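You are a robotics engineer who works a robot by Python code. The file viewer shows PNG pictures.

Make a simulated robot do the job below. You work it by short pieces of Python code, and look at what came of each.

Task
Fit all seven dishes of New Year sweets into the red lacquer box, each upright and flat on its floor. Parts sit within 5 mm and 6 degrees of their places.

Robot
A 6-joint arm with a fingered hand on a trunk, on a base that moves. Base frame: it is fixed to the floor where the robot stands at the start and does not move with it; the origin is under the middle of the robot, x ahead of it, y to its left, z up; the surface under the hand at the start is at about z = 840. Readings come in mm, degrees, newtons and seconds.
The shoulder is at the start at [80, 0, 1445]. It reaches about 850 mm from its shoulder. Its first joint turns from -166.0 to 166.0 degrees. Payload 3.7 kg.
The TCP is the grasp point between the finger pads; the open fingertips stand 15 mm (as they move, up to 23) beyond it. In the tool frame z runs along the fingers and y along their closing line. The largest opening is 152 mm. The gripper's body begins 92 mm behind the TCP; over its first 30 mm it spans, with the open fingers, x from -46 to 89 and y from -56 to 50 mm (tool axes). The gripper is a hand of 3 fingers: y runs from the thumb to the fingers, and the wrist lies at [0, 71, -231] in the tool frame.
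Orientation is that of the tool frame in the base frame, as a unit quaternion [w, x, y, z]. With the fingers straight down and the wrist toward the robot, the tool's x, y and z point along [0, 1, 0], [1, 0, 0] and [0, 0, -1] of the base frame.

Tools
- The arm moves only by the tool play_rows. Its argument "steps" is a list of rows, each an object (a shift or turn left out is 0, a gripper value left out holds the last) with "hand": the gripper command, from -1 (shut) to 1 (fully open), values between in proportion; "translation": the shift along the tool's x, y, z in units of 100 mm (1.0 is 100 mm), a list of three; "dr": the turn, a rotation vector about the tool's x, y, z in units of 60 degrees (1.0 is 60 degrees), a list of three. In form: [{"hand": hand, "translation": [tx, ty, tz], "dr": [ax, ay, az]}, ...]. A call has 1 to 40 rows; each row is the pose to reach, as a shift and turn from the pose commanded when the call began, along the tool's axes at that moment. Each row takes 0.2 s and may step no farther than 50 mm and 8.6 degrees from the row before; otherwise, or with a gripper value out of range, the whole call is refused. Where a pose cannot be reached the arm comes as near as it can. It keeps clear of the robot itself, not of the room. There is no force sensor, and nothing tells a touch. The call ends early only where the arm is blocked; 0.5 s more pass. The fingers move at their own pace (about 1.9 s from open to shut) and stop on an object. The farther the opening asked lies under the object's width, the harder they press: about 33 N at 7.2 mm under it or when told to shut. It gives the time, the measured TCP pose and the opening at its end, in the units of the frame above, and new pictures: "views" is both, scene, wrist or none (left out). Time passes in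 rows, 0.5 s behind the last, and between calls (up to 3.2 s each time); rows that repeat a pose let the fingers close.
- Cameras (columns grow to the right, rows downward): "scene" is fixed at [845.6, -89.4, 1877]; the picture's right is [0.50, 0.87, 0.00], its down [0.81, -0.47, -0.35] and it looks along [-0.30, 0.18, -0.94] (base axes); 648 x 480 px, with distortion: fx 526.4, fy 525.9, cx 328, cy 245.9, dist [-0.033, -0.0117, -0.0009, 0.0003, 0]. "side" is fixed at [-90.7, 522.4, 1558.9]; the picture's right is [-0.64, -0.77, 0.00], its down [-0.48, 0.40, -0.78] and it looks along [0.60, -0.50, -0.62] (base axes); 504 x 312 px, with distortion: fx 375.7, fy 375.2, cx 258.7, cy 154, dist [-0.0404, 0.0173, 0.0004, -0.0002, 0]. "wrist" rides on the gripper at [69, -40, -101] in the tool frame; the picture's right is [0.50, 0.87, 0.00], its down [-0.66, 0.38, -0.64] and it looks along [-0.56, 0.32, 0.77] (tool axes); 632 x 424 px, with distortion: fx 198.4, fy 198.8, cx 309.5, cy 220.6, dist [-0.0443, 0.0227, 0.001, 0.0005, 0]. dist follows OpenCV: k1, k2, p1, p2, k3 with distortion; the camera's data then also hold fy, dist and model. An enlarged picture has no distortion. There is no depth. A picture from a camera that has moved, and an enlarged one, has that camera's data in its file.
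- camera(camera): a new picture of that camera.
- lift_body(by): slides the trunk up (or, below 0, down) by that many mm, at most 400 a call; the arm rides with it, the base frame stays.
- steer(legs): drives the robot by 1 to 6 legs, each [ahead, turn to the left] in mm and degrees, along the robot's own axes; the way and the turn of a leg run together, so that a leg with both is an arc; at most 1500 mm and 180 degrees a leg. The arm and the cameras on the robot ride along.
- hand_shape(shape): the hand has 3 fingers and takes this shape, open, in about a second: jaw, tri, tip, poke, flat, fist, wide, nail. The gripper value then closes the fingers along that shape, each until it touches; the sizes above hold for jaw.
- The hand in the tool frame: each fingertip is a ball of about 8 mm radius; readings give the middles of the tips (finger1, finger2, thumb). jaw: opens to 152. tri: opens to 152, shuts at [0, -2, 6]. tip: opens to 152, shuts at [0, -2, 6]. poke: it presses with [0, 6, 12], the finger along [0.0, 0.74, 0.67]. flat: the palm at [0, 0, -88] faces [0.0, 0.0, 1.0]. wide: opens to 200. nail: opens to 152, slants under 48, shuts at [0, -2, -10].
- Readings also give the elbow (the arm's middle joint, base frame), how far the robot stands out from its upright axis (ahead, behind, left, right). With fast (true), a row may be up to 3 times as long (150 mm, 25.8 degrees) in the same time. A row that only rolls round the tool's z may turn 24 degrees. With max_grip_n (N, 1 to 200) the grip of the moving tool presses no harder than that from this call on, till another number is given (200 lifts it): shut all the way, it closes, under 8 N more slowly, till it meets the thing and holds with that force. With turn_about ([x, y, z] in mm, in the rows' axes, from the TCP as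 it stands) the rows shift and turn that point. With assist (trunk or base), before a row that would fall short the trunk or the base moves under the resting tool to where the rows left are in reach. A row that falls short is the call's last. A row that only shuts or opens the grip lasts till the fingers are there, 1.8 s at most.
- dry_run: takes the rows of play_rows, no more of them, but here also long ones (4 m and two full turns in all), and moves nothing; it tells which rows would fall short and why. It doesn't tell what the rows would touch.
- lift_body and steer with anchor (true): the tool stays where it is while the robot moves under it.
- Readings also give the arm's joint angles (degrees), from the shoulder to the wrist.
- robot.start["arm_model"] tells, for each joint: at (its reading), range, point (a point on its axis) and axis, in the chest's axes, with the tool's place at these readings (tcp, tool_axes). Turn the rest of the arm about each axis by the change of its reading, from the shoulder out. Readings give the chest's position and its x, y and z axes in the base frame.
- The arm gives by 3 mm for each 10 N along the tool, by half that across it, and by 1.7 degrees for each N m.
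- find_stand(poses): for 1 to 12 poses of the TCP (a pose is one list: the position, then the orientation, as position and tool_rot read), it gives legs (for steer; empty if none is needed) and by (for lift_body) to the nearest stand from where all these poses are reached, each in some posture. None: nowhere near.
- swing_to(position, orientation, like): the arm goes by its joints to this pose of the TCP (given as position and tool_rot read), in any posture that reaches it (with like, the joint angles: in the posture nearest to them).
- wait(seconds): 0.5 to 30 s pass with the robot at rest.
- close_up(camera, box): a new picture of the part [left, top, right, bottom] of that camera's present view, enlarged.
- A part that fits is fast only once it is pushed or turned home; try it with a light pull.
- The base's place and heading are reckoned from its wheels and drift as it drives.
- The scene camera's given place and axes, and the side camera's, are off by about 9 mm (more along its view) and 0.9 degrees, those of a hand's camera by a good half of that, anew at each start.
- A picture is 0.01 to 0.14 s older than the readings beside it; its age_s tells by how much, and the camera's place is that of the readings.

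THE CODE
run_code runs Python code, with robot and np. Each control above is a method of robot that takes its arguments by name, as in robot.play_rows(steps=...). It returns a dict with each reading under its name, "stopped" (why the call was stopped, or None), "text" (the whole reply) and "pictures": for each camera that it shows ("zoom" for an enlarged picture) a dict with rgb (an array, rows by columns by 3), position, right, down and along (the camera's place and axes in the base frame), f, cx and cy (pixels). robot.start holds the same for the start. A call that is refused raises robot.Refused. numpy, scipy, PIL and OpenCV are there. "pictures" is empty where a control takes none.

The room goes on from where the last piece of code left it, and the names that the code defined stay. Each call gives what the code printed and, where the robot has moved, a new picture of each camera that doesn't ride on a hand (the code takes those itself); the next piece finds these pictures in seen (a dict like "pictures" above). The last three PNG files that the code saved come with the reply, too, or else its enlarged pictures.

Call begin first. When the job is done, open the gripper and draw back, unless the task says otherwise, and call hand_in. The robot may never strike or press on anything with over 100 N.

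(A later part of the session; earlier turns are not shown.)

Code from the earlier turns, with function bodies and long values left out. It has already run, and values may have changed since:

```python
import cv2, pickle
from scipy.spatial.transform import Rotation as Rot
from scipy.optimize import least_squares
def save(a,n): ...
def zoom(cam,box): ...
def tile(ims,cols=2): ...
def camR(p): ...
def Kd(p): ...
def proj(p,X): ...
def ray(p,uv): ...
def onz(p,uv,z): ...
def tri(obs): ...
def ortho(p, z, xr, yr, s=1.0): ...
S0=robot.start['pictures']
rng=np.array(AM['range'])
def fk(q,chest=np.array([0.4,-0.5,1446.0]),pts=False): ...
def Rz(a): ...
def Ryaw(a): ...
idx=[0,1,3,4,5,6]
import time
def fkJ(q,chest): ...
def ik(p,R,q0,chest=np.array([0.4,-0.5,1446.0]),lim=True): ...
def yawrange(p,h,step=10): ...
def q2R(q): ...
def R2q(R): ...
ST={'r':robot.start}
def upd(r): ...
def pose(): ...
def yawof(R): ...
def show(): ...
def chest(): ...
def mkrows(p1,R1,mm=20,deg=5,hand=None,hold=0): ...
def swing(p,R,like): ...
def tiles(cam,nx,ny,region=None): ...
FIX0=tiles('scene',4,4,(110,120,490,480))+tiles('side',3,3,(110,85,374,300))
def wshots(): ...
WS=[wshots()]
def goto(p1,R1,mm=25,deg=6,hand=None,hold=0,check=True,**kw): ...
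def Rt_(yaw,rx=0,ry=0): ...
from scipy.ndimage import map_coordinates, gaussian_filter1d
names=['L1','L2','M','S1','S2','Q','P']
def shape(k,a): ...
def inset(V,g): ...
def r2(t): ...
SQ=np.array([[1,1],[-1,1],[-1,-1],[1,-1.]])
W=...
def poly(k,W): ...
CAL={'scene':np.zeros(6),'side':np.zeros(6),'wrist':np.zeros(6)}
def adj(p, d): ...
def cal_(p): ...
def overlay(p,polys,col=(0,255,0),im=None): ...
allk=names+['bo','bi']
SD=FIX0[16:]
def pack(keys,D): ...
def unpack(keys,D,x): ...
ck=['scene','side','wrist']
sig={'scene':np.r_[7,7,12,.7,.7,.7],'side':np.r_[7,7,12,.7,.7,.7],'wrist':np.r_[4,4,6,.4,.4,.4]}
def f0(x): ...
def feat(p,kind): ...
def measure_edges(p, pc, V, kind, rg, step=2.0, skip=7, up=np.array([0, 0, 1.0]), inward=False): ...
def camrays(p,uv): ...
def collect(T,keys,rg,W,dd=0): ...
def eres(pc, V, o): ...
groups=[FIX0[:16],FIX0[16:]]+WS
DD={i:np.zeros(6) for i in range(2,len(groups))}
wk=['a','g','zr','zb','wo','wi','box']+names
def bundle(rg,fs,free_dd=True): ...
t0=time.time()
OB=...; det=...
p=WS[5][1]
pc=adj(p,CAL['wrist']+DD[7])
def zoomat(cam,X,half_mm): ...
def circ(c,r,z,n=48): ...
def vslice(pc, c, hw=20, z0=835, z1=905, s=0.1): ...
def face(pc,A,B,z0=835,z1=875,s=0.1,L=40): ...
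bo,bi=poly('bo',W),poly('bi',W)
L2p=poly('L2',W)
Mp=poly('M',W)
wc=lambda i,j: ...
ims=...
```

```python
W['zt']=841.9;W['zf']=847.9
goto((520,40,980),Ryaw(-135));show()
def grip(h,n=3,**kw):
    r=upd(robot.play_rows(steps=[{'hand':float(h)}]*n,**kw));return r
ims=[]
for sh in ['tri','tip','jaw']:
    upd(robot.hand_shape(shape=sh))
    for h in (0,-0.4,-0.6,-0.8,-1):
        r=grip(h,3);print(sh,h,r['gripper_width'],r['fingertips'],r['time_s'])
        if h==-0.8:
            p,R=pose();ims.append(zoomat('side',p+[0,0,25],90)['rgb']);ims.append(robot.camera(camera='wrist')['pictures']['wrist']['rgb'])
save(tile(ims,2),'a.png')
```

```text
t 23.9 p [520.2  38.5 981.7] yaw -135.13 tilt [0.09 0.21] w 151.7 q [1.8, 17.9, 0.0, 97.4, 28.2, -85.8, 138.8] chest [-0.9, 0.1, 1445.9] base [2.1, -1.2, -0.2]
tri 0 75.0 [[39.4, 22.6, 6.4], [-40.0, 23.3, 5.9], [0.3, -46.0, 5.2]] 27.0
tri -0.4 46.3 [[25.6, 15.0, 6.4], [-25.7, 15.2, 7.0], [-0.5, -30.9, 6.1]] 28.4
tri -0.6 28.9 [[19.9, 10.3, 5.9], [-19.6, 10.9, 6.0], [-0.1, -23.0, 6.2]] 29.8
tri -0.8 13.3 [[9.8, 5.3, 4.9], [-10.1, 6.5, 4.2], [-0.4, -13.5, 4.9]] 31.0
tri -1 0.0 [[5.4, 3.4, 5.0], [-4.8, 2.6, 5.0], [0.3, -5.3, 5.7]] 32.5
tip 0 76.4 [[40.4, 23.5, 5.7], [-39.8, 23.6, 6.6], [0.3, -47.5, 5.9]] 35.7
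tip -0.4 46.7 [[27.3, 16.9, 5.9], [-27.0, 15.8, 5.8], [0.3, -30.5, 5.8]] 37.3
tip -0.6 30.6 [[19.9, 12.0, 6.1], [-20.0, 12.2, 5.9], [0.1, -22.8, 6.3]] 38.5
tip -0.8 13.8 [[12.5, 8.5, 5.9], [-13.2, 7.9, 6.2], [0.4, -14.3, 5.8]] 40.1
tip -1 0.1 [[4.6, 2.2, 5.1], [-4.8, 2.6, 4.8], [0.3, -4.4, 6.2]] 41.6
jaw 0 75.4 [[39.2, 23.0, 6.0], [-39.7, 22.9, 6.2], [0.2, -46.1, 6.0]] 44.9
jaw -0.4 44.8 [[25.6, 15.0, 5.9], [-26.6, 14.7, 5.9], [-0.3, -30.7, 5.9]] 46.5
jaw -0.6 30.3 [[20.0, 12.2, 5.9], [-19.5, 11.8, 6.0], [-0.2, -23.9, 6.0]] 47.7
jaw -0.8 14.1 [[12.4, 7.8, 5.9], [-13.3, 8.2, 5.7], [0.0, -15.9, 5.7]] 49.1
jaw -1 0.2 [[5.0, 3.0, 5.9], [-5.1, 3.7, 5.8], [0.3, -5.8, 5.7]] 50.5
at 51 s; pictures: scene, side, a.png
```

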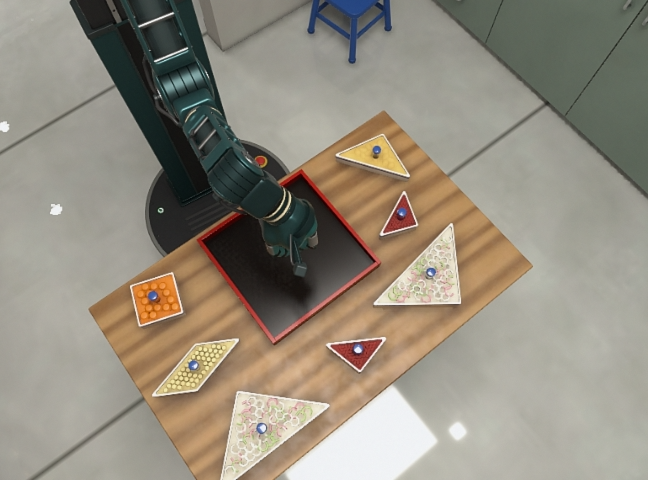

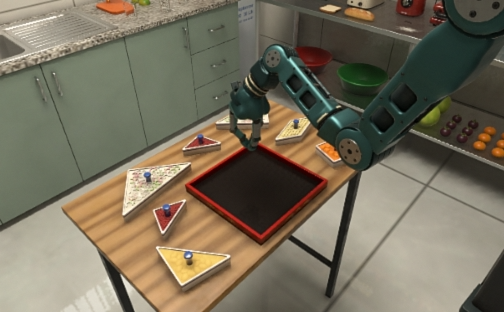

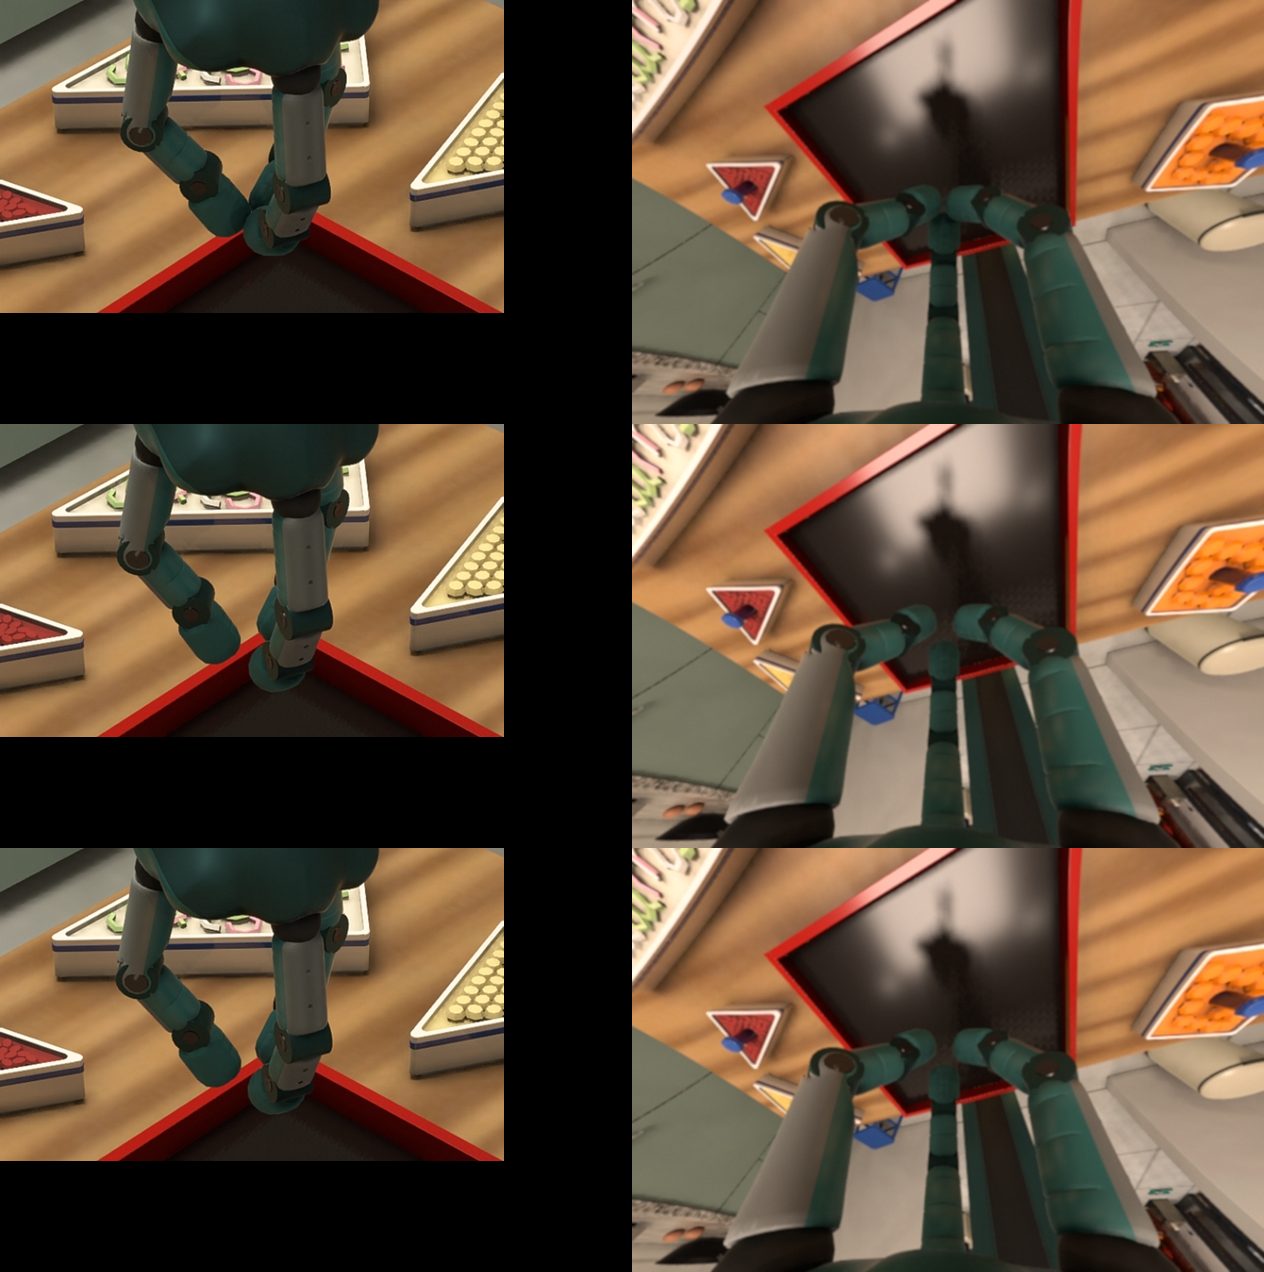

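```python
LAY={'L1':(0,-4/3,90),'L2':(4/3,0,180),'M':(-4/3,4/3,135),'S2':(1,5/3,-90),'Q':(0,1,-45),'S1':(-2/3,0,0),'P':(-1.5,-.5,-90)}
def nominal(k,W):
    u,v,t=LAY[k];b=W['box'];return np.r_[b[:2]+r2(b[2])@np.array([u,v])*W['a'],t+b[2]]
def wrap(a,m=360): return (a+m/2)%m-m/2
for k in names: print(k,W[k],nominal(k,W),'turn',wrap(nominal(k,W)[2]-W[k][2]))
def feas(p,h,d,marg=3,step=10):
    ch=np.array([d-0.9,0,h]);az=np.degrees(np.arctan2(p[1],p[0]-80-d));ok=[];ez=[]
    for a in range(60,181,step):
        good=True
        for z in (885,930):
            q,e=ik(np.array([p[0],p[1],z]),Ryaw(az-a),np.array([-az,35,0,70,30,-90,a]),ch)
            m=np.minimum(q-rng[:,0],rng[:,1]-q)[idx].min()
            if e>0.1 or m<marg or q[3]<28: good=False;break
            el=fk(q,ch,True)[2][3]
            if z==885: e0=el
        if good: ok.append(a);ez.append(e0[2])
    return (min(ok),max(ok),int(min(ez))) if ok else None
for d in (0,100,140):
    print('d',d)
    for k in names:
        print(' ',k,'pick',[(h,feas(W[k],h,d)) for h in (1470,1420,1370,1320,1270)])
        print('    place',[(h,feas(nominal(k,W),h,d)) for h in (1470,1420,1370)])
sc=dict(S0['scene']);sc['cam']='scene'
print(onz(cal_(sc),[(175,203),(240,168)],200.),onz(cal_(sc),[(385,111),(89,310)],842.))
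```

```text
L1 [678.85 266.22  15.73] [498.19 -44.23  97.74] turn 82.0083288405043
L2 [ 772.75 -167.78  187.15] [572.27  53.16 187.74] turn 0.5951823464665154
M [383.92 321.15 131.9 ] [389.15 115.59 142.74] turn 10.845609079809464
S1 [538.5  287.17  31.44] [443.67  35.68   7.74] turn -23.698850766692004
S2 [736.86  58.64 -23.69] [536.27 157.42 -82.26] turn -58.56916715261269
Q [ 445.52 -238.87  -10.95] [477.8  105.81 -37.26] turn -26.30898521688681
P [ 608.57 -226.88  -67.32] [394.46  -3.76 -82.26] turn -14.941877052576956
d 0
  L1 pick [(1470, None), (1420, None), (1370, None), (1320, None), (1270, None)]
    place [(1470, (70, 170, 1138)), (1420, (90, 170, 1088)), (1370, (100, 160, 1042))]
  L2 pick [(1470, None), (1420, None), (1370, None), (1320, None), (1270, None)]
    place [(1470, (110, 170, 1171)), (1420, (80, 170, 1117)), (1370, (80, 160, 1071))]
  M pick [(1470, (60, 170, 1145)), (1420, (80, 170, 1095)), (1370, (100, 160, 1049)), (1320, (110, 160, 1005)), (1270, (130, 160, 966))]
    place [(1470, (90, 170, 1126)), (1420, (100, 170, 1076)), (1370, (120, 160, 1027))]
  S1 pick [(1470, (150, 170, 1212)), (1420, (120, 170, 1148)), (1370, (100, 170, 1097)), (1320, (80, 160, 1055)), (1270, (100, 160, 1016))]
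    place [(1470, (80, 170, 1128)), (1420, (100, 170, 1078)), (1370, (110, 160, 1030))]
  S2 pick [(1470, None), (1420, None), (1370, None), (1320, None), (1270, None)]
    place [(1470, (100, 170, 1163)), (1420, (70, 170, 1111)), (1370, (90, 160, 1065))]
  Q pick [(1470, (60, 170, 1143)), (1420, (80, 170, 1093)), (1370, (100, 160, 1047)), (1320, (110, 160, 1003)), (1270, (130, 160, 964))]
    place [(1470, (70, 170, 1136)), (1420, (90, 170, 1086)), (1370, (100, 160, 1040))]
  P pick [(1470, None), (1420, (150, 170, 1188)), (1370, (120, 170, 1127)), (1320, (110, 160, 1083)), (1270, (90, 160, 1042))]
    place [(1470, (90, 170, 1126)), (1420, (100, 170, 1077)), (1370, (120, 160, 1026))]
d 100
  L1 pick [(1470, None), (1420, (140, 170, 1174)), (1370, (120, 170, 1117)), (1320, (100, 160, 1074)), (1270, (90, 160, 1034))]
    place [(1470, (90, 170, 1126)), (1420, (100, 170, 1076)), (1370, (120, 160, 1027))]
  L2 pick [(1470, None), (1420, None), (1370, None), (1320, (140, 170, 1127)), (1270, (130, 160, 1084))]
    place [(1470, (80, 170, 1132)), (1420, (90, 170, 1083)), (1370, (110, 160, 1036))]
  M pick [(1470, (80, 170, 1130)), (1420, (100, 170, 1080)), (1370, (110, 160, 1033)), (1320, (120, 160, 987)), (1270, (150, 160, 946))]
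    place [(1470, (90, 170, 1127)), (1420, (110, 170, 1078)), (1370, (120, 170, 1028))]
  S1 pick [(1470, (80, 170, 1152)), (1420, (80, 170, 1101)), (1370, (90, 160, 1055)), (1320, (110, 160, 1012)), (1270, (120, 160, 973))]
    place [(1470, (90, 170, 1126)), (1420, (110, 170, 1077)), (1370, (120, 160, 1027))]
  S2 pick [(1470, None), (1420, (130, 170, 1167)), (1370, (110, 170, 1113)), (1320, (90, 160, 1070)), (1270, (80, 160, 1030))]
    place [(1470, (80, 170, 1131)), (1420, (90, 170, 1082)), (1370, (110, 160, 1034))]
  Q pick [(1470, (80, 170, 1127)), (1420, (100, 170, 1078)), (1370, (110, 160, 1029)), (1320, (130, 160, 983)), (1270, (160, 160, 940))]
    place [(1470, (90, 170, 1126)), (1420, (100, 170, 1076)), (1370, (120, 160, 1026))]
  P pick [(1470, (100, 170, 1164)), (1420, (70, 170, 1112)), (1370, (90, 160, 1066)), (1320, (100, 160, 1023)), (1270, (110, 160, 984))]
    place [(1470, (100, 170, 1130)), (1420, (110, 170, 1082)), (1370, (120, 140, 1032))]
d 140
  L1 pick [(1470, (140, 170, 1199)), (1420, (110, 170, 1140)), (1370, (90, 170, 1090)), (1320, (80, 160, 1048)), (1270, (100, 160, 1009))]
    place [(1470, (90, 170, 1126)), (1420, (110, 170, 1077)), (1370, (120, 160, 1027))]
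  L2 pick [(1470, None), (1420, (150, 170, 1192)), (1370, (130, 170, 1130)), (1320, (110, 160, 1085)), (1270, (100, 160, 1044))]
    place [(1470, (80, 170, 1127)), (1420, (100, 170, 1078)), (1370, (110, 160, 1029))]
  M pick [(1470, (80, 170, 1128)), (1420, (100, 170, 1078)), (1370, (110, 160, 1030)), (1320, (130, 160, 983)), (1270, (160, 160, 941))]
    place [(1470, (100, 170, 1131)), (1420, (110, 170, 1083)), (1370, (120, 130, 1034))]
  S1 pick [(1470, (70, 170, 1141)), (1420, (90, 170, 1091)), (1370, (100, 160, 1044)), (1320, (110, 160, 1000)), (1270, (130, 160, 961))]
    place [(1470, (100, 170, 1129)), (1420, (110, 170, 1080)), (1370, (120, 160, 1030))]
  S2 pick [(1470, (130, 170, 1190)), (1420, (100, 170, 1133)), (1370, (80, 170, 1084)), (1320, (90, 160, 1042)), (1270, (100, 160, 1003))]
    place [(1470, (80, 170, 1127)), (1420, (100, 170, 1077)), (1370, (110, 160, 1029))]
  Q pick [(1470, (90, 170, 1126)), (1420, (100, 170, 1076)), (1370, (120, 160, 1027)), (1320, (130, 160, 979)), (1270, None)]
    place [(1470, (90, 170, 1126)), (1420, (110, 170, 1076)), (1370, (120, 160, 1026))]
  P pick [(1470, (70, 170, 1148)), (1420, (80, 170, 1097)), (1370, (100, 160, 1052)), (1320, (110, 160, 1008)), (1270, (130, 160, 969))]
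    place [(1470, (100, 170, 1137)), (1420, (110, 170, 1091)), (1370, None)]
[[-109.04 -138.67  200.  ]
 [-120.04  125.62  200.  ]] [[ 280.83  414.63  842.  ]
 [ 388.14 -373.09  842.  ]]
at 51 s; pictures: none, as the robot has not moved
```

```python
grip(-0.3,3)
goto((460,40,990),Ryaw(-135));show()
r=upd(robot.steer(legs=[[140,0]]));print(r['text']);show()
```

```text
t 53.0 p [459.8  40.1 988.5] yaw -134.77 tilt [ 0. -0.] w 53.5 q [1.7, 8.9, 0.0, 112.1, 28.1, -91.2, 141.1] chest [-1.0, 0.2, 1445.9] base [2.1, -1.2, -0.2]
time_s: 54.9
position: [598.4, 39.8, 988.5]
tool_rot: [0.001, 0.925, -0.381, -0.002]
gripper_width: 53.5
shape: jaw
fingertips: [[30.4, 16.2, 6.1], [-30.4, 16.8, 6.3], [0.3, -34.4, 5.6]]
joint angles: [1.7, 9.0, 0.0, 112.1, 28.0, -91.2, 141.2]
elbow: [305.0, -2.9, 1113.6]
trunk travel left (down, up): [-806.0, 34.0]
robot x, y, heading: [138.0, -4.2, -0.0]
stands out: [567.0, 268.0, 304.0, 304.0]
chest position: [138.6, 0.0, 1444.9]
chest axes: [[1.0, -0.0011, -0.0001], [0.0011, 1.0, 0.0], [0.0001, 0.0, 1.0]]
t 54.9 p [598.4  39.8 988.5] yaw -134.77 tilt [-0.26 -0.02] w 53.5 q [1.7, 9.0, 0.0, 112.1, 28.0, -91.2, 141.2] chest [138.6, 0.0, 1444.9] base [138.0, -4.2, -0.0]
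at 55 s; pictures: scene, side
```

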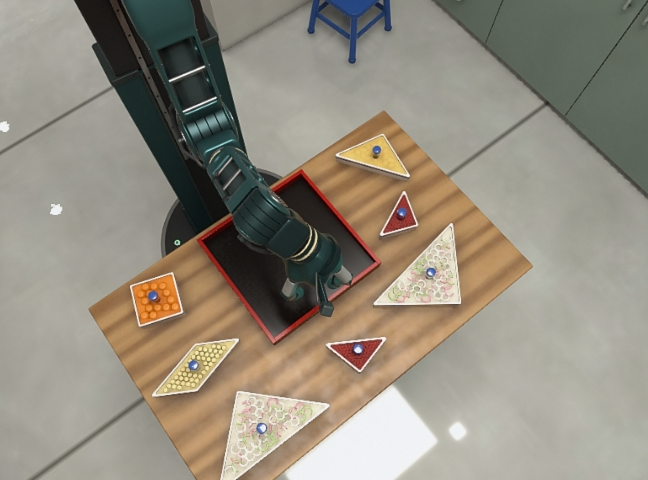

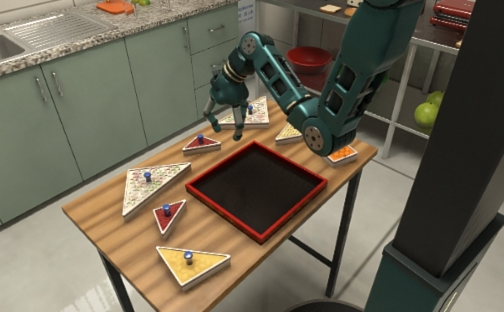

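```python
S={k:np.r_[W[k],W['zr'],0,0] for k in names};S['box']=np.r_[W['box'],W['zb'],0,0]
RIM=3.3
def Rs(s): return Rot.from_rotvec(np.radians([s[4],s[5],0])).as_matrix()@Rz(s[2])
LOC={}
for k in names:
    LOC[k,'o']=inset(shape(k,W['a']),W['g']);LOC[k,'i']=inset(shape(k,W['a']),W['g']+RIM)
LOC['box','o']=SQ*W['wo'];LOC['box','i']=SQ*W['wi']
def P3(k,e,s): return LOC[k,e]@Rs(s)[:,:2].T+np.array([s[0],s[1],s[3]])
def collect2(T,keys,rg,S,dd):
    obs={}
    for p in T:
        pc=adj(p,CAL[p['cam']]+dd)
        for k in keys:
            for e in 'oi':
                if e=='i' and k[0]=='L': continue
                m=measure_edges(p,pc,P3(k,e,S[k]),'r' if k=='box' else 'w',rg,inward=(e=='i'),skip=9 if e=='o' else 5,up=Rs(S[k])[:,2])
                if len(m): obs.setdefault((k,e),[]).append(np.c_[m[:,0],camrays(p,m[:,1:3]),np.full(len(m),p['f']),m[:,3]])
    return {k:np.vstack(v) for k,v in obs.items()}
def fit(G,S,free,ranges=(4,2,1.0),wsig=(3,0.4),keys=None,dd0=None,verbose=True,prior=None):
    # G: groups of pictures; free: {key: list of free indices}
    S={k:v.copy() for k,v in S.items()};Sp={k:v.copy() for k,v in S.items()};keys=keys or list(S)
    wi=[i for i,T in enumerate(G) if T[0]['cam']=='wrist']
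    D={i:(np.zeros(6) if dd0 is None else dd0.copy()) for i in wi};Dp={i:D[i].copy() for i in wi}
    ws=np.r_[[wsig[0]]*3,[wsig[1]]*3];ps=np.array(prior if prior is not None else [5,5,4,3,2,2.])
    for rg in ranges:
        fs=max(0.6,rg*0.7)
        OB=[collect2(T,keys if T[0]['cam']=='wrist' else [k for k in keys if k in free],rg,S,D.get(i,0)) for i,T in enumerate(G)]
        def f(x,detail=False):
            j=0
            for k,ii in free.items(): S[k][ii]=x[j:j+len(ii)];j+=len(ii)
            for i in wi: D[i]=x[j:j+6];j+=6
            o=[np.zeros(0)];det={}
            for i,T in enumerate(G):
                pc=adj(T[0],CAL[T[0]['cam']]+D.get(i,0))
                for (k,e),ob in OB[i].items():
                    r=eres(pc,P3(k,e,S[k]),ob);o.append(r/fs);det[i,k,e]=(r,ob)
            if detail: return det
            o=np.concatenate(o);o=np.sign(o)*np.sqrt(np.log1p(o**2))*0.5
            return np.concatenate([o]+[(S[k][ii]-Sp[k][ii])/ps[ii] for k,ii in free.items()]+[(D[i]-Dp[i])/ws for i in wi])
        x0=np.concatenate([S[k][ii] for k,ii in free.items()]+[D[i] for i in wi])
        s=least_squares(lambda d:f(x0+d),np.zeros_like(x0),method='lm',max_nfev=600,diff_step=None);det=f(x0+s.x,True)
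    cov=np.linalg.inv(s.jac.T@s.jac);sd=np.sqrt(np.diag(cov))
    if verbose:
        j=0
        for k,ii in free.items():
            st=[]
            for i,T in enumerate(G):
                rr=[det[i,k,e] for e in 'oi' if (i,k,e) in det]
                if rr:
                    r=np.concatenate([a for a,b in rr]);ed=np.concatenate([b[:,0] for a,b in rr]).astype(int)
                    st.append('%s%s %.2fpx'%(T[0]['cam'],np.bincount(ed[np.abs(r)<1],minlength=len(LOC[k,'o'])),np.median(np.abs(r))))
            print(' ',k,S[k],'sd',sd[j:j+len(ii)],' '.join(st));j+=len(ii)
        for i in wi:
            r=np.concatenate([v[0] for (a,k,e),v in det.items() if a==i] or [np.zeros(1)])
            print('  wrist dd',D[i],'sd',sd[j:j+6],'n',len(r),'med %.2f'%np.median(np.abs(r)));j+=6
    return S,D
def truetcp(T,dd):
    p0=adj(T[0],CAL['wrist']);p1=adj(T[0],CAL['wrist']+dd)
    Rc=camR(p1).T@camR(p0);r=T[0]['r']
    p=p1['position']+Rc@(np.array(r['position'])-p0['position'])
    return p,Rc@q2R(r['tool_rot'])
def draw(G,S,D,keys=None,name='a.png',cols=3):
    ims=[]
    for i,T in enumerate(G):
        for p in T: ims.append(overlay(adj(p,CAL[p['cam']]+D.get(i,0)),[P3(k,'o',S[k]) for k in (keys or S)]+[P3('box','i',S['box'])]))
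    save(tile(ims,cols),name)
t0=time.time()
T=wshots();_,D=fit([T],S,{},ranges=(6,3,1));print(time.time()-t0)
p,R=truetcp(T,D[0]);print(p-pose()[0],np.degrees(Rot.from_matrix(R@pose()[1].T).as_rotvec()))
draw([T],S,D)
_=fit([FIX0[:16],FIX0[16:]],S,{k:[0,1,2,3,4,5] for k in ['M','S1','L1']},ranges=(2,1))
```

```text
wrist dd [ 0.06 -0.17  1.09 -0.01  0.07 -0.12] sd [0.08 0.09 0.03 0.02 0.01 0.01] n 1376 med 0.22
11.253036975860596
[-0.62 -0.04 -0.93] [0.03 0.   0.13]
  M [384.   321.23 131.91 867.78  -0.04  -0.05] sd [0.04 0.04 0.04 0.05 0.09 0.07] scene[109 215 208] 0.17px side[173 216 108] 0.11px
  S1 [538.45 287.17  31.44 867.84   0.01   0.01] sd [0.04 0.06 0.06 0.11 0.21 0.26] scene[ 73 186 123] 0.22px side[ 65 100  53] 0.06px
  L1 [678.86 266.2   15.74 867.87  -0.09  -0.14] sd [0.04 0.07 0.03 0.09 0.07 0.11] scene[ 82 151 108] 0.09px side[ 82 130  89] 0.08px
at 55 s; pictures: a.png
```

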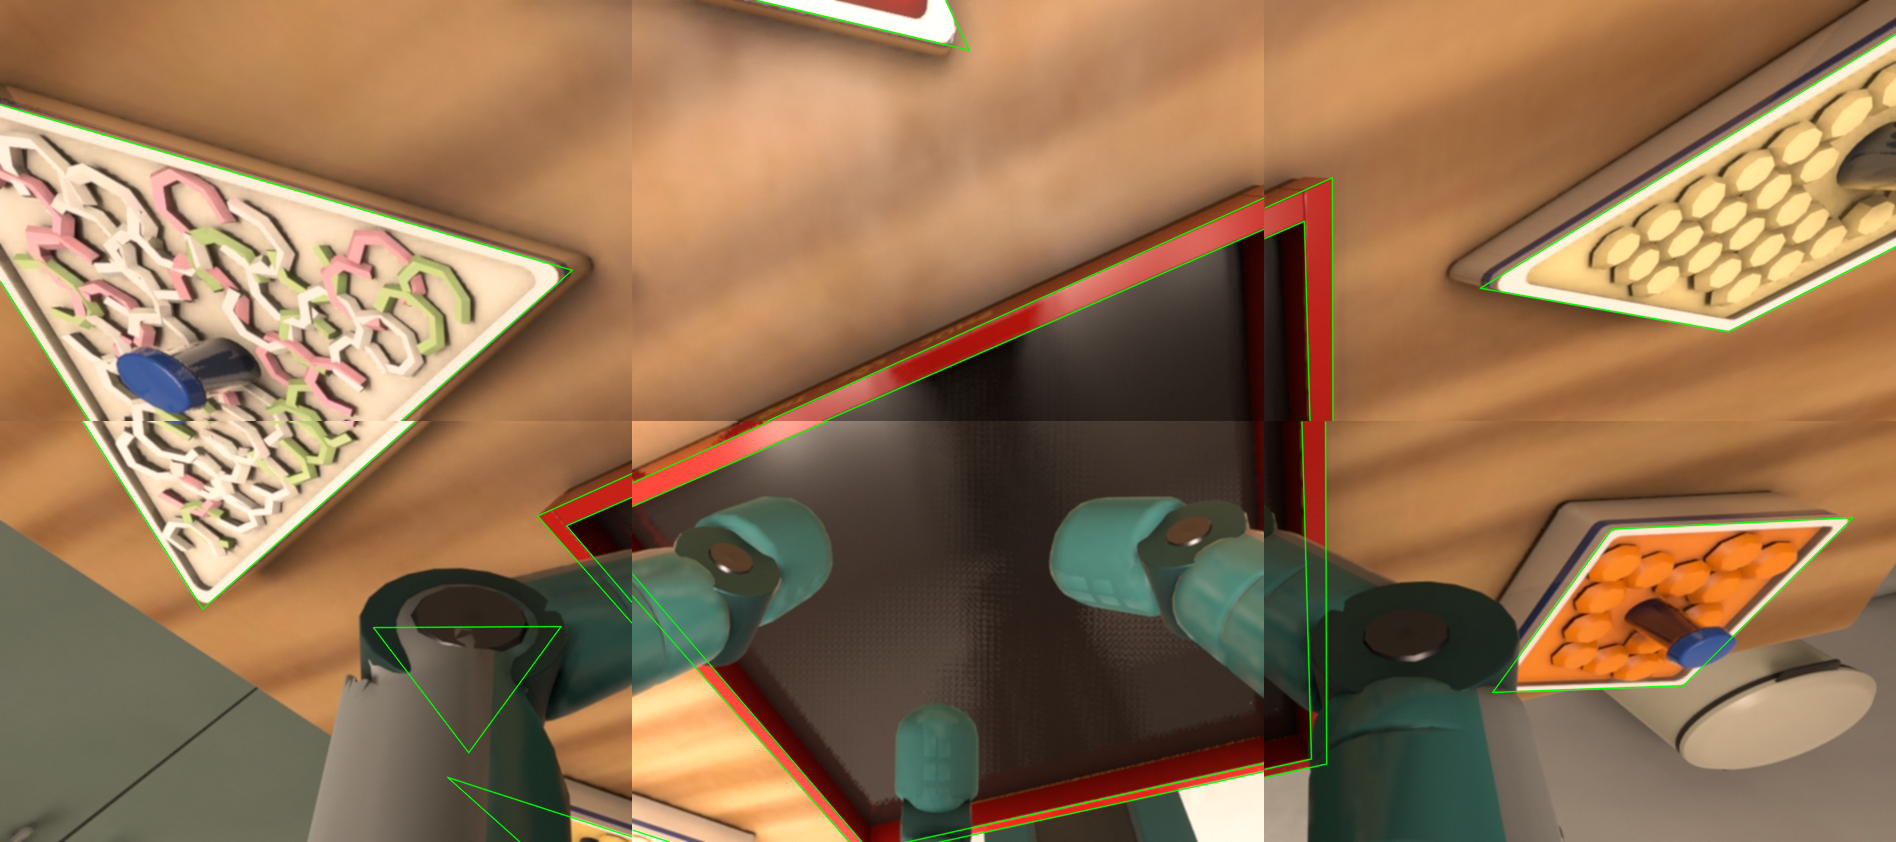

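```python
def trunk(h):
    by=h-chest()[2]
    if abs(by)>3: upd(robot.lift_body(by=float(by)))
def azof(p): c=chest();return np.degrees(np.arctan2(p[1]-c[1],p[0]-80-c[0]))
def rel(d,rv=(0,0,0),**kw):
    p,R=pose();return goto(p+np.array(d,float),Rot.from_rotvec(np.radians(rv)).as_matrix()@R,**kw)
LAST={'dd':np.zeros(6)}
def where(free={},ranges=(4,2,1),fixed=None,verbose=True,**kw):
    global S
    T=wshots();G=[T]+(fixed or [])
    S,D=fit(G,S,free,ranges=ranges,verbose=verbose,**kw);LAST.update(G=G,D=D)
    p,R=truetcp(T,D[0])
    if verbose: print('  true tcp',p,'yaw %.2f'%yawof(R),'tilt',np.degrees(R[:2,2]),'minus reading',p-pose()[0])
    LAST.update(p=p,R=R);return p,R
def servo(pt,Rt,**kw):
    return rel(np.array(pt)-LAST['p'],np.degrees(Rot.from_matrix(Rt@LAST['R'].T).as_rotvec()),**kw)
k='L1';yaw=azof(S[k])-160;print(yaw)
goto((620,180,1020),Ryaw(yaw),hand=-0.4);trunk(1385);show()
goto((*S[k][:2],925),Ryaw(yaw));show()
where();draw(LAST['G'],S,LAST['D'])
```

```text
-129.9533268200307
t 58.1 p [620.5 179.  961.6] yaw -129.99 tilt [0.19 0.18] w 46.3 q [-19.3, 18.4, 0.0, 105.9, 19.3, -88.5, 155.0] chest [137.6, -0.5, 1386.7] base [138.0, -4.2, -0.0]
t 60.0 p [679.5 264.2 925.3] yaw -130.13 tilt [-0.29 -0.14] w 46.3 q [-26.9, 31.2, 0.0, 76.0, 15.6, -70.5, 156.5] chest [137.6, -0.4, 1386.8] base [138.0, -4.2, -0.0]
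  wrist dd [ 0.14 -0.15  1.42  0.13  0.06 -0.03] sd [0.07 0.12 0.06 0.03 0.02 0.01] n 577 med 0.24
  true tcp [678.89 264.03 923.94] yaw -130.07 tilt [-0.17 -0.18] minus reading [-0.61 -0.17 -1.36]
at 60 s; pictures: scene, side, a.png
```

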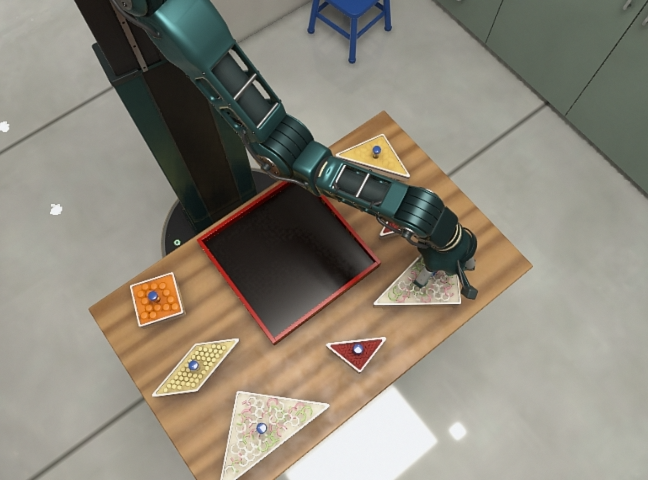

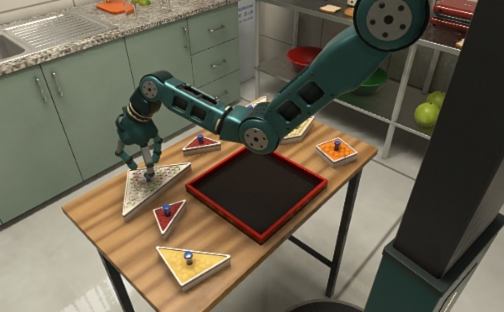

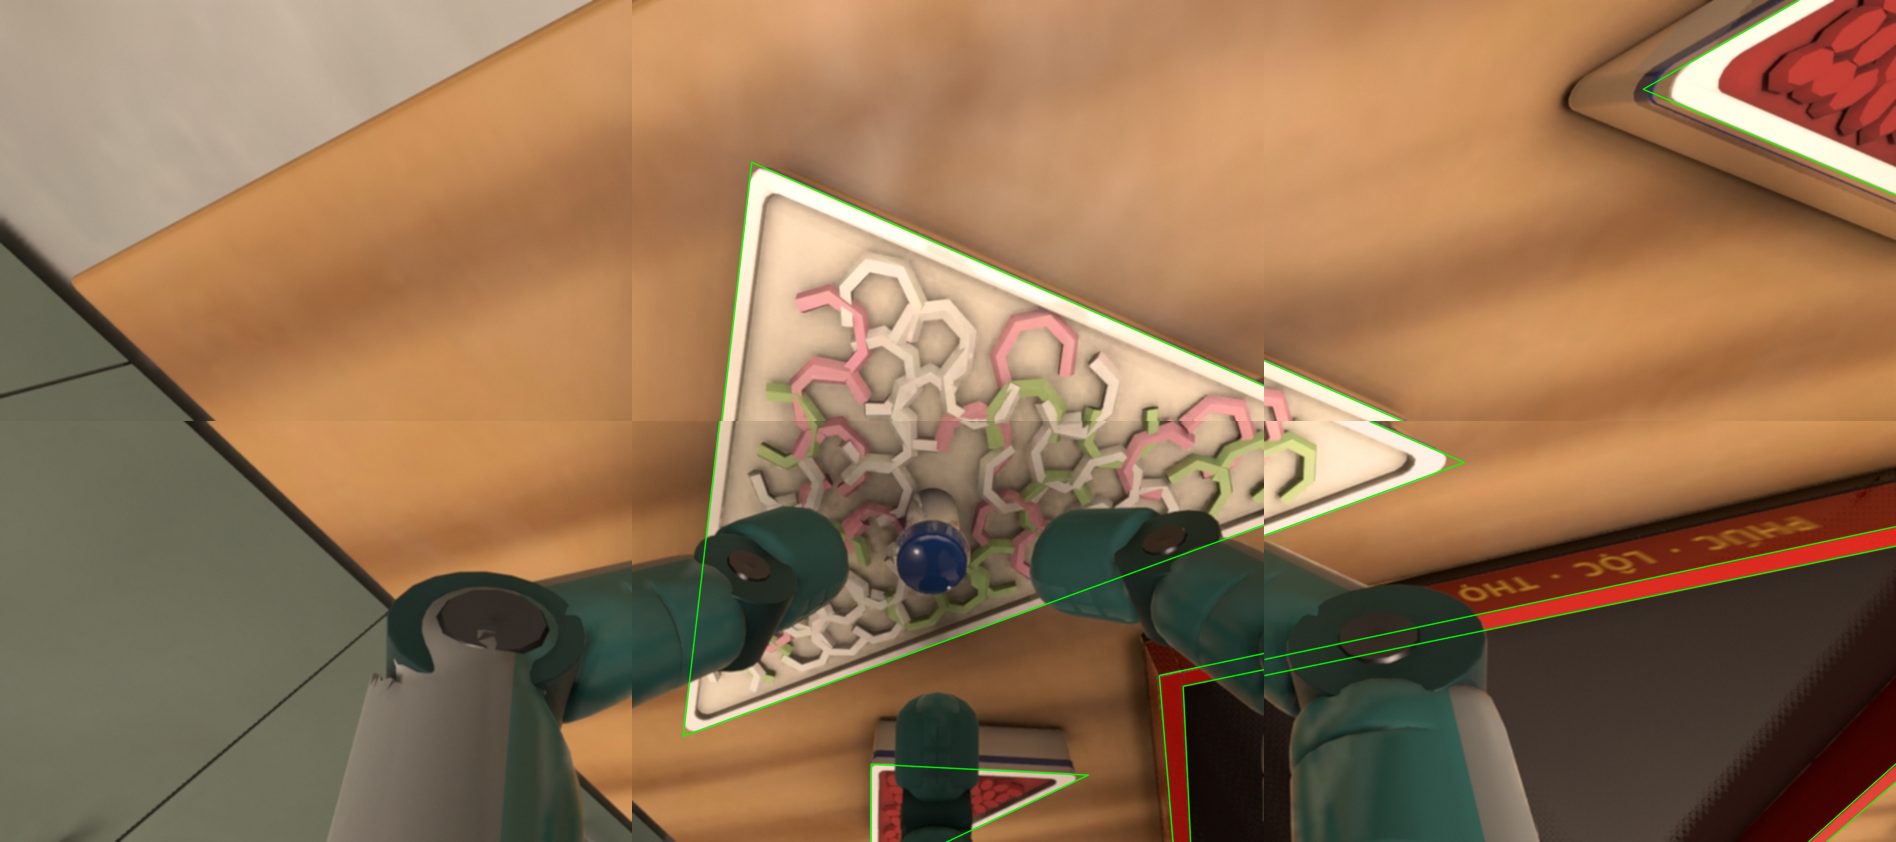

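```python
servo((*S[k][:2],889),Ryaw(yaw),mm=8);show()
where()
def tips(p,R): return [p+R@np.array(t) for t in ST['r']['fingertips']]
def drawtips(pc,p,R,im=None):
    im=pc['rgb'].copy() if im is None else im
    for X in tips(p,R):
        uv=proj(pc,X);d=(X-pc['position'])@camR(pc)[2]
        cv2.circle(im,(int(uv[0]),int(uv[1])),int(8*pc['f']/d),(255,255,0),1)
    return im
zs=zoomat('side',LAST['p'],50);zc=zoomat('scene',LAST['p'],50)
pw=adj(LAST['G'][0][4],CAL['wrist']+LAST['D'][0])
save(tile([cv2.resize(drawtips(cal_(zs),LAST['p'],LAST['R']),None,fx=1.3,fy=1.3),drawtips(cal_(zc),LAST['p'],LAST['R']),drawtips(pw,LAST['p'],LAST['R'])],3),'a.png')
```

```text
t 61.7 p [676.5 267.7 889. ] yaw -130.13 tilt [-0.25 -0.03] w 46.3 q [-27.4, 30.5, 0.0, 69.3, 16.1, -63.1, 154.8] chest [137.5, -0.4, 1386.8] base [138.0, -4.2, -0.0]
  wrist dd [-1.23  1.6   1.36  0.04  0.15  0.06] sd [0.15 0.32 0.07 0.11 0.04 0.02] n 301 med 0.21
  true tcp [674.65 268.94 888.94] yaw -130.08 tilt [-0.24 -0.19] minus reading [-1.85  1.24 -0.06]
at 62 s; pictures: scene, side, a.png
```

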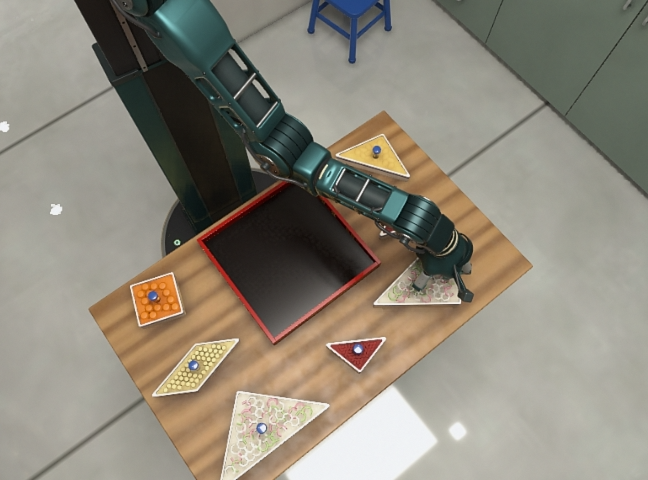

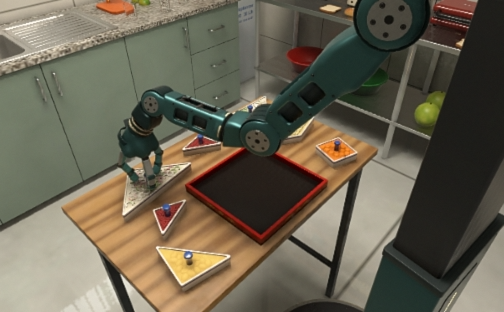

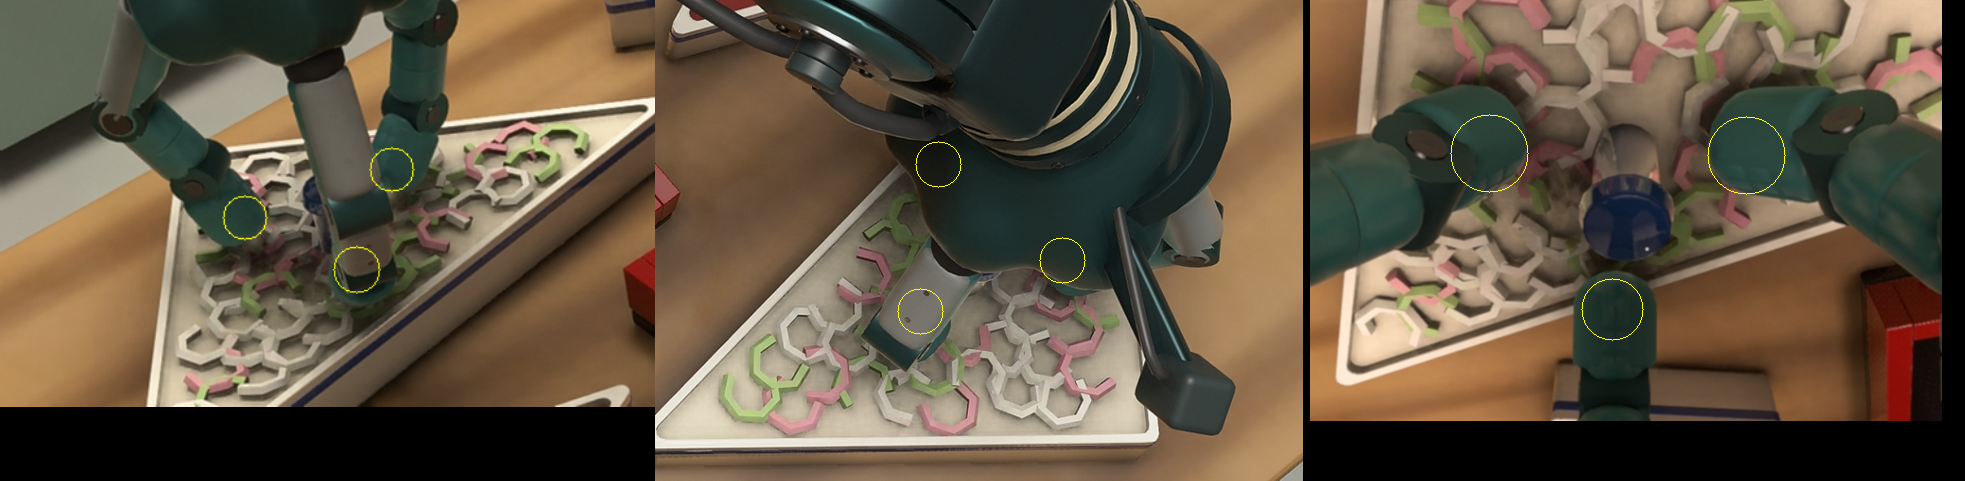

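```python
def fixshots(k,cams=('scene','side'),s=None):
    s=S[k] if s is None else s
    G=[]
    for cam in cams:
        p=dict(S0[cam]);p['cam']=cam;pc=cal_(p);H,Wd=p['rgb'].shape[:2]
        uv=proj(pc,P3(k,'o',s));lo=uv.min(0)-6;hi=uv.max(0)+6
        c=(lo+hi)/2;hw=max((hi-lo)[0]/2,(hi-lo)[1]/2*Wd/H,Wd/12);hh=hw*H/Wd
        c=np.clip(c,[hw,hh],[Wd-hw,H-hh])
        z=zoom(cam,np.round([c[0]-hw,c[1]-hh,c[0]+hw,c[1]+hh]));z['cam']=cam;G.append([z])
    return G
F=fixshots('L1');_=fit(F,S,{'L1':[0,1,2,3,4,5]},ranges=(3,1))
print(ST['r']['fingertips'])
upd(robot.wait(seconds=1));show();where()
```

```text
L1 [678.75 266.23  15.78 867.95  -0.06  -0.12] sd [0.07 0.09 0.05 0.13 0.09 0.15] scene[ 1 54 82] 0.14px side[73 87 55] 0.10px
[[26.4, 15.2, 6.1], [-26.7, 14.8, 5.4], [0.1, -30.3, 5.5]]
t 62.7 p [676.5 267.5 889. ] yaw -130.13 tilt [-0.25 -0.03] w 46.3 q [-27.4, 30.5, 0.0, 69.3, 16.1, -63.1, 154.8] chest [137.5, -0.5, 1386.8] base [138.0, -4.2, -0.0]
  wrist dd [-1.25  1.67  1.36  0.07  0.14  0.06] sd [0.16 0.34 0.08 0.11 0.05 0.02] n 263 med 0.22
  true tcp [674.65 268.79 888.95] yaw -130.09 tilt [-0.21 -0.18] minus reading [-1.85  1.29 -0.05]
at 63 s; pictures: scene, side, 185_zoom.png, 186_zoom.png, 187_zoom.png
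```

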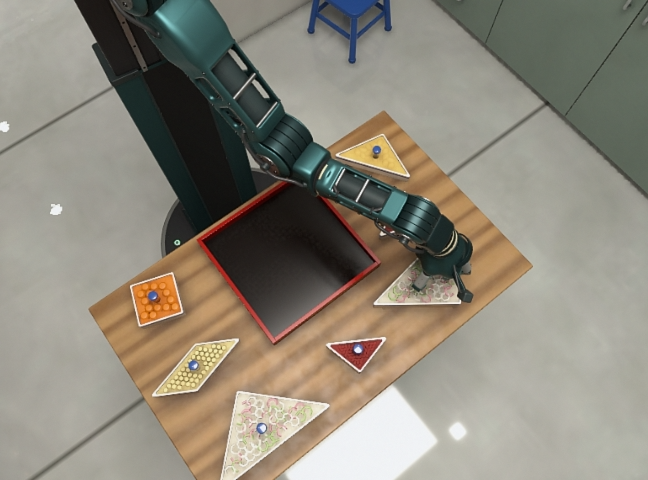

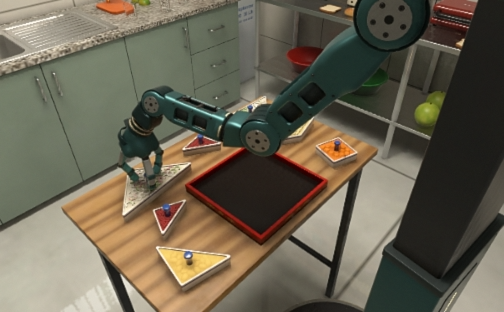

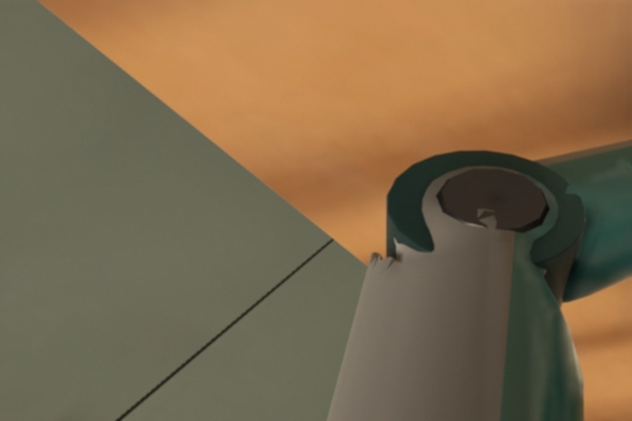

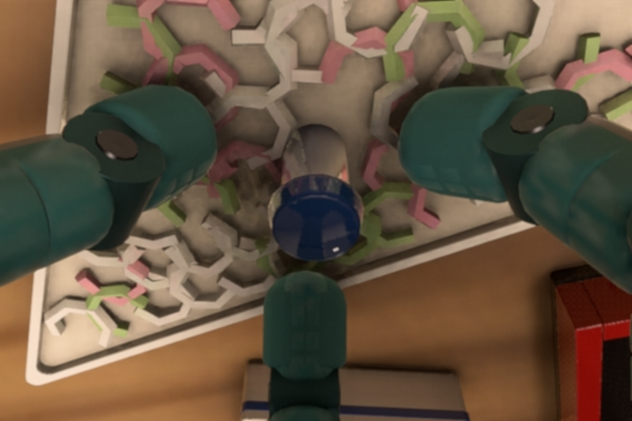

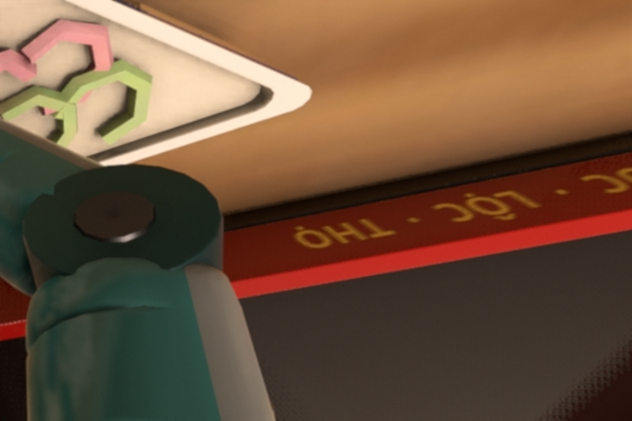

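```python
LOG=[]
def test(d,rv=(0,0,0),**kw):
    p0,Ra=LAST['p'].copy(),LAST['R'].copy();r0=pose()[0]
    rel(d,rv,**kw);p,R=where(verbose=False,ranges=(4,1.5))
    print('cmd',np.array(d,float),np.array(rv,float),'true',p-p0,'rot',np.degrees(Rot.from_matrix(R@Ra.T).as_rotvec()),'read',pose()[0]-r0,'q',ST['r']['joint angles'],'chest',chest())
for d in [(0,0,10),(0,0,10),(0,0,10),(2,0,0),(2,0,0),(0,-2,0),(0,-1,0),(0,0,-5),(0,0,-5),(0,0,-5),(0,0,-5),(-1,0,0),(1,0,0)]:
    test(d,mm=5)
print(LAST['p']);save(LAST['G'][0][4]['rgb'],'a.png')
```

```text
cmd [ 0.  0. 10.] [0. 0. 0.] true [ 2.07  0.9  10.41] rot [ 0.17 -0.    0.12] read [ 1.9  1.1 10.6] q [-27.4, 30.6, 0.0, 71.3, 15.9, -65.1, 155.5] chest [ 137.4   -0.5 1386.8]
cmd [ 0.  0. 10.] [0. 0. 0.] true [ 1.15 -2.34  9.65] rot [-0.03  0.11  0.17] read [ 0.1 -0.5  9.3] q [-27.4, 30.8, 0.0, 73.0, 15.6, -67.0, 156.1] chest [ 137.5   -0.5 1386.8]
cmd [ 0.  0. 10.] [0. 0. 0.] true [ 0.15  2.9  11.53] rot [-0.   -0.11 -0.14] read [ 0.4  1.4 10.6] q [-27.4, 31.2, 0.0, 74.6, 15.4, -68.9, 156.6] chest [ 137.5   -0.4 1386.8]
cmd [2. 0. 0.] [0. 0. 0.] true [ 2.03 -2.35 -1.39] rot [-0.11  0.15 -0.  ] read [ 2.1 -1.4 -0.7] q [-27.3, 31.5, 0.0, 74.0, 15.5, -68.7, 156.5] chest [ 137.5   -0.4 1386.8]
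cmd [2. 0. 0.] [0. 0. 0.] true [1.53 3.13 0.48] rot [ 0.09 -0.21  0.03] read [1.5 1.8 1.2] q [-27.3, 31.8, 0.0, 73.4, 15.6, -68.4, 156.3] chest [ 137.5   -0.5 1386.8]
cmd [ 0. -2.  0.] [0. 0. 0.] true [ 1.16 -4.7  -1.93] rot [-0.09  0.12  0.06] read [ 0.9 -3.5 -0.7] q [-27.0, 31.6, 0.0, 73.6, 15.7, -68.5, 156.1] chest [ 137.5   -0.6 1386.8]
cmd [ 0. -1.  0.] [0. 0. 0.] true [-0.17 -0.98  1.32] rot [-0.01 -0.01 -0.02] read [-0.4 -1.1  0. ] q [-26.7, 31.6, 0.0, 73.9, 15.9, -68.8, 155.9] chest [ 137.5   -0.6 1386.8]
cmd [ 0.  0. -5.] [0. 0. 0.] true [ 0.81 -1.67 -3.92] rot [ 0.15 -0.01 -0.07] read [ 0.7 -1.5 -5. ] q [-26.7, 31.4, 0.0, 73.1, 16.0, -67.8, 155.6] chest [ 137.6   -0.5 1386.8]
cmd [ 0.  0. -5.] [0. 0. 0.] true [-1.25  0.23 -3.9 ] rot [-0.13  0.05  0.04] read [-1.2  0.7 -3.2] q [-26.7, 31.3, 0.0, 72.3, 16.1, -67.1, 155.3] chest [ 137.6   -0.5 1386.8]
cmd [ 0.  0. -5.] [0. 0. 0.] true [-0.06 -0.07 -4.96] rot [ 0.11 -0.05 -0.05] read [ 0.1 -0.5 -5.9] q [-26.7, 31.2, 0.0, 71.6, 16.2, -66.2, 155.1] chest [ 137.6   -0.4 1386.8]
cmd [ 0.  0. -5.] [0. 0. 0.] true [ 0.39  1.03 -4.87] rot [-0.23  0.18  0.02] read [ 0.6  1.5 -4.6] q [-26.7, 31.2, 0.0, 70.5, 16.3, -65.2, 154.7] chest [ 137.6   -0.4 1386.8]
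cmd [-1.  0.  0.] [0. 0. 0.] true [ 0.04 -0.02  0.27] rot [-0.  0.  0.] read [0.  0.  0.3] q [-26.7, 31.2, 0.0, 70.6, 16.3, -65.2, 154.7] chest [ 137.5   -0.5 1386.8]
cmd [1. 0. 0.] [0. 0. 0.] true [0.06 0.11 0.03] rot [ 0.01  0.   -0.01] read [0.1 0.1 0. ] q [-26.7, 31.2, 0.0, 70.6, 16.3, -65.2, 154.7] chest [ 137.6   -0.5 1386.8]
[682.55 264.96 901.65]
at 70 s; pictures: scene, side, a.png
```

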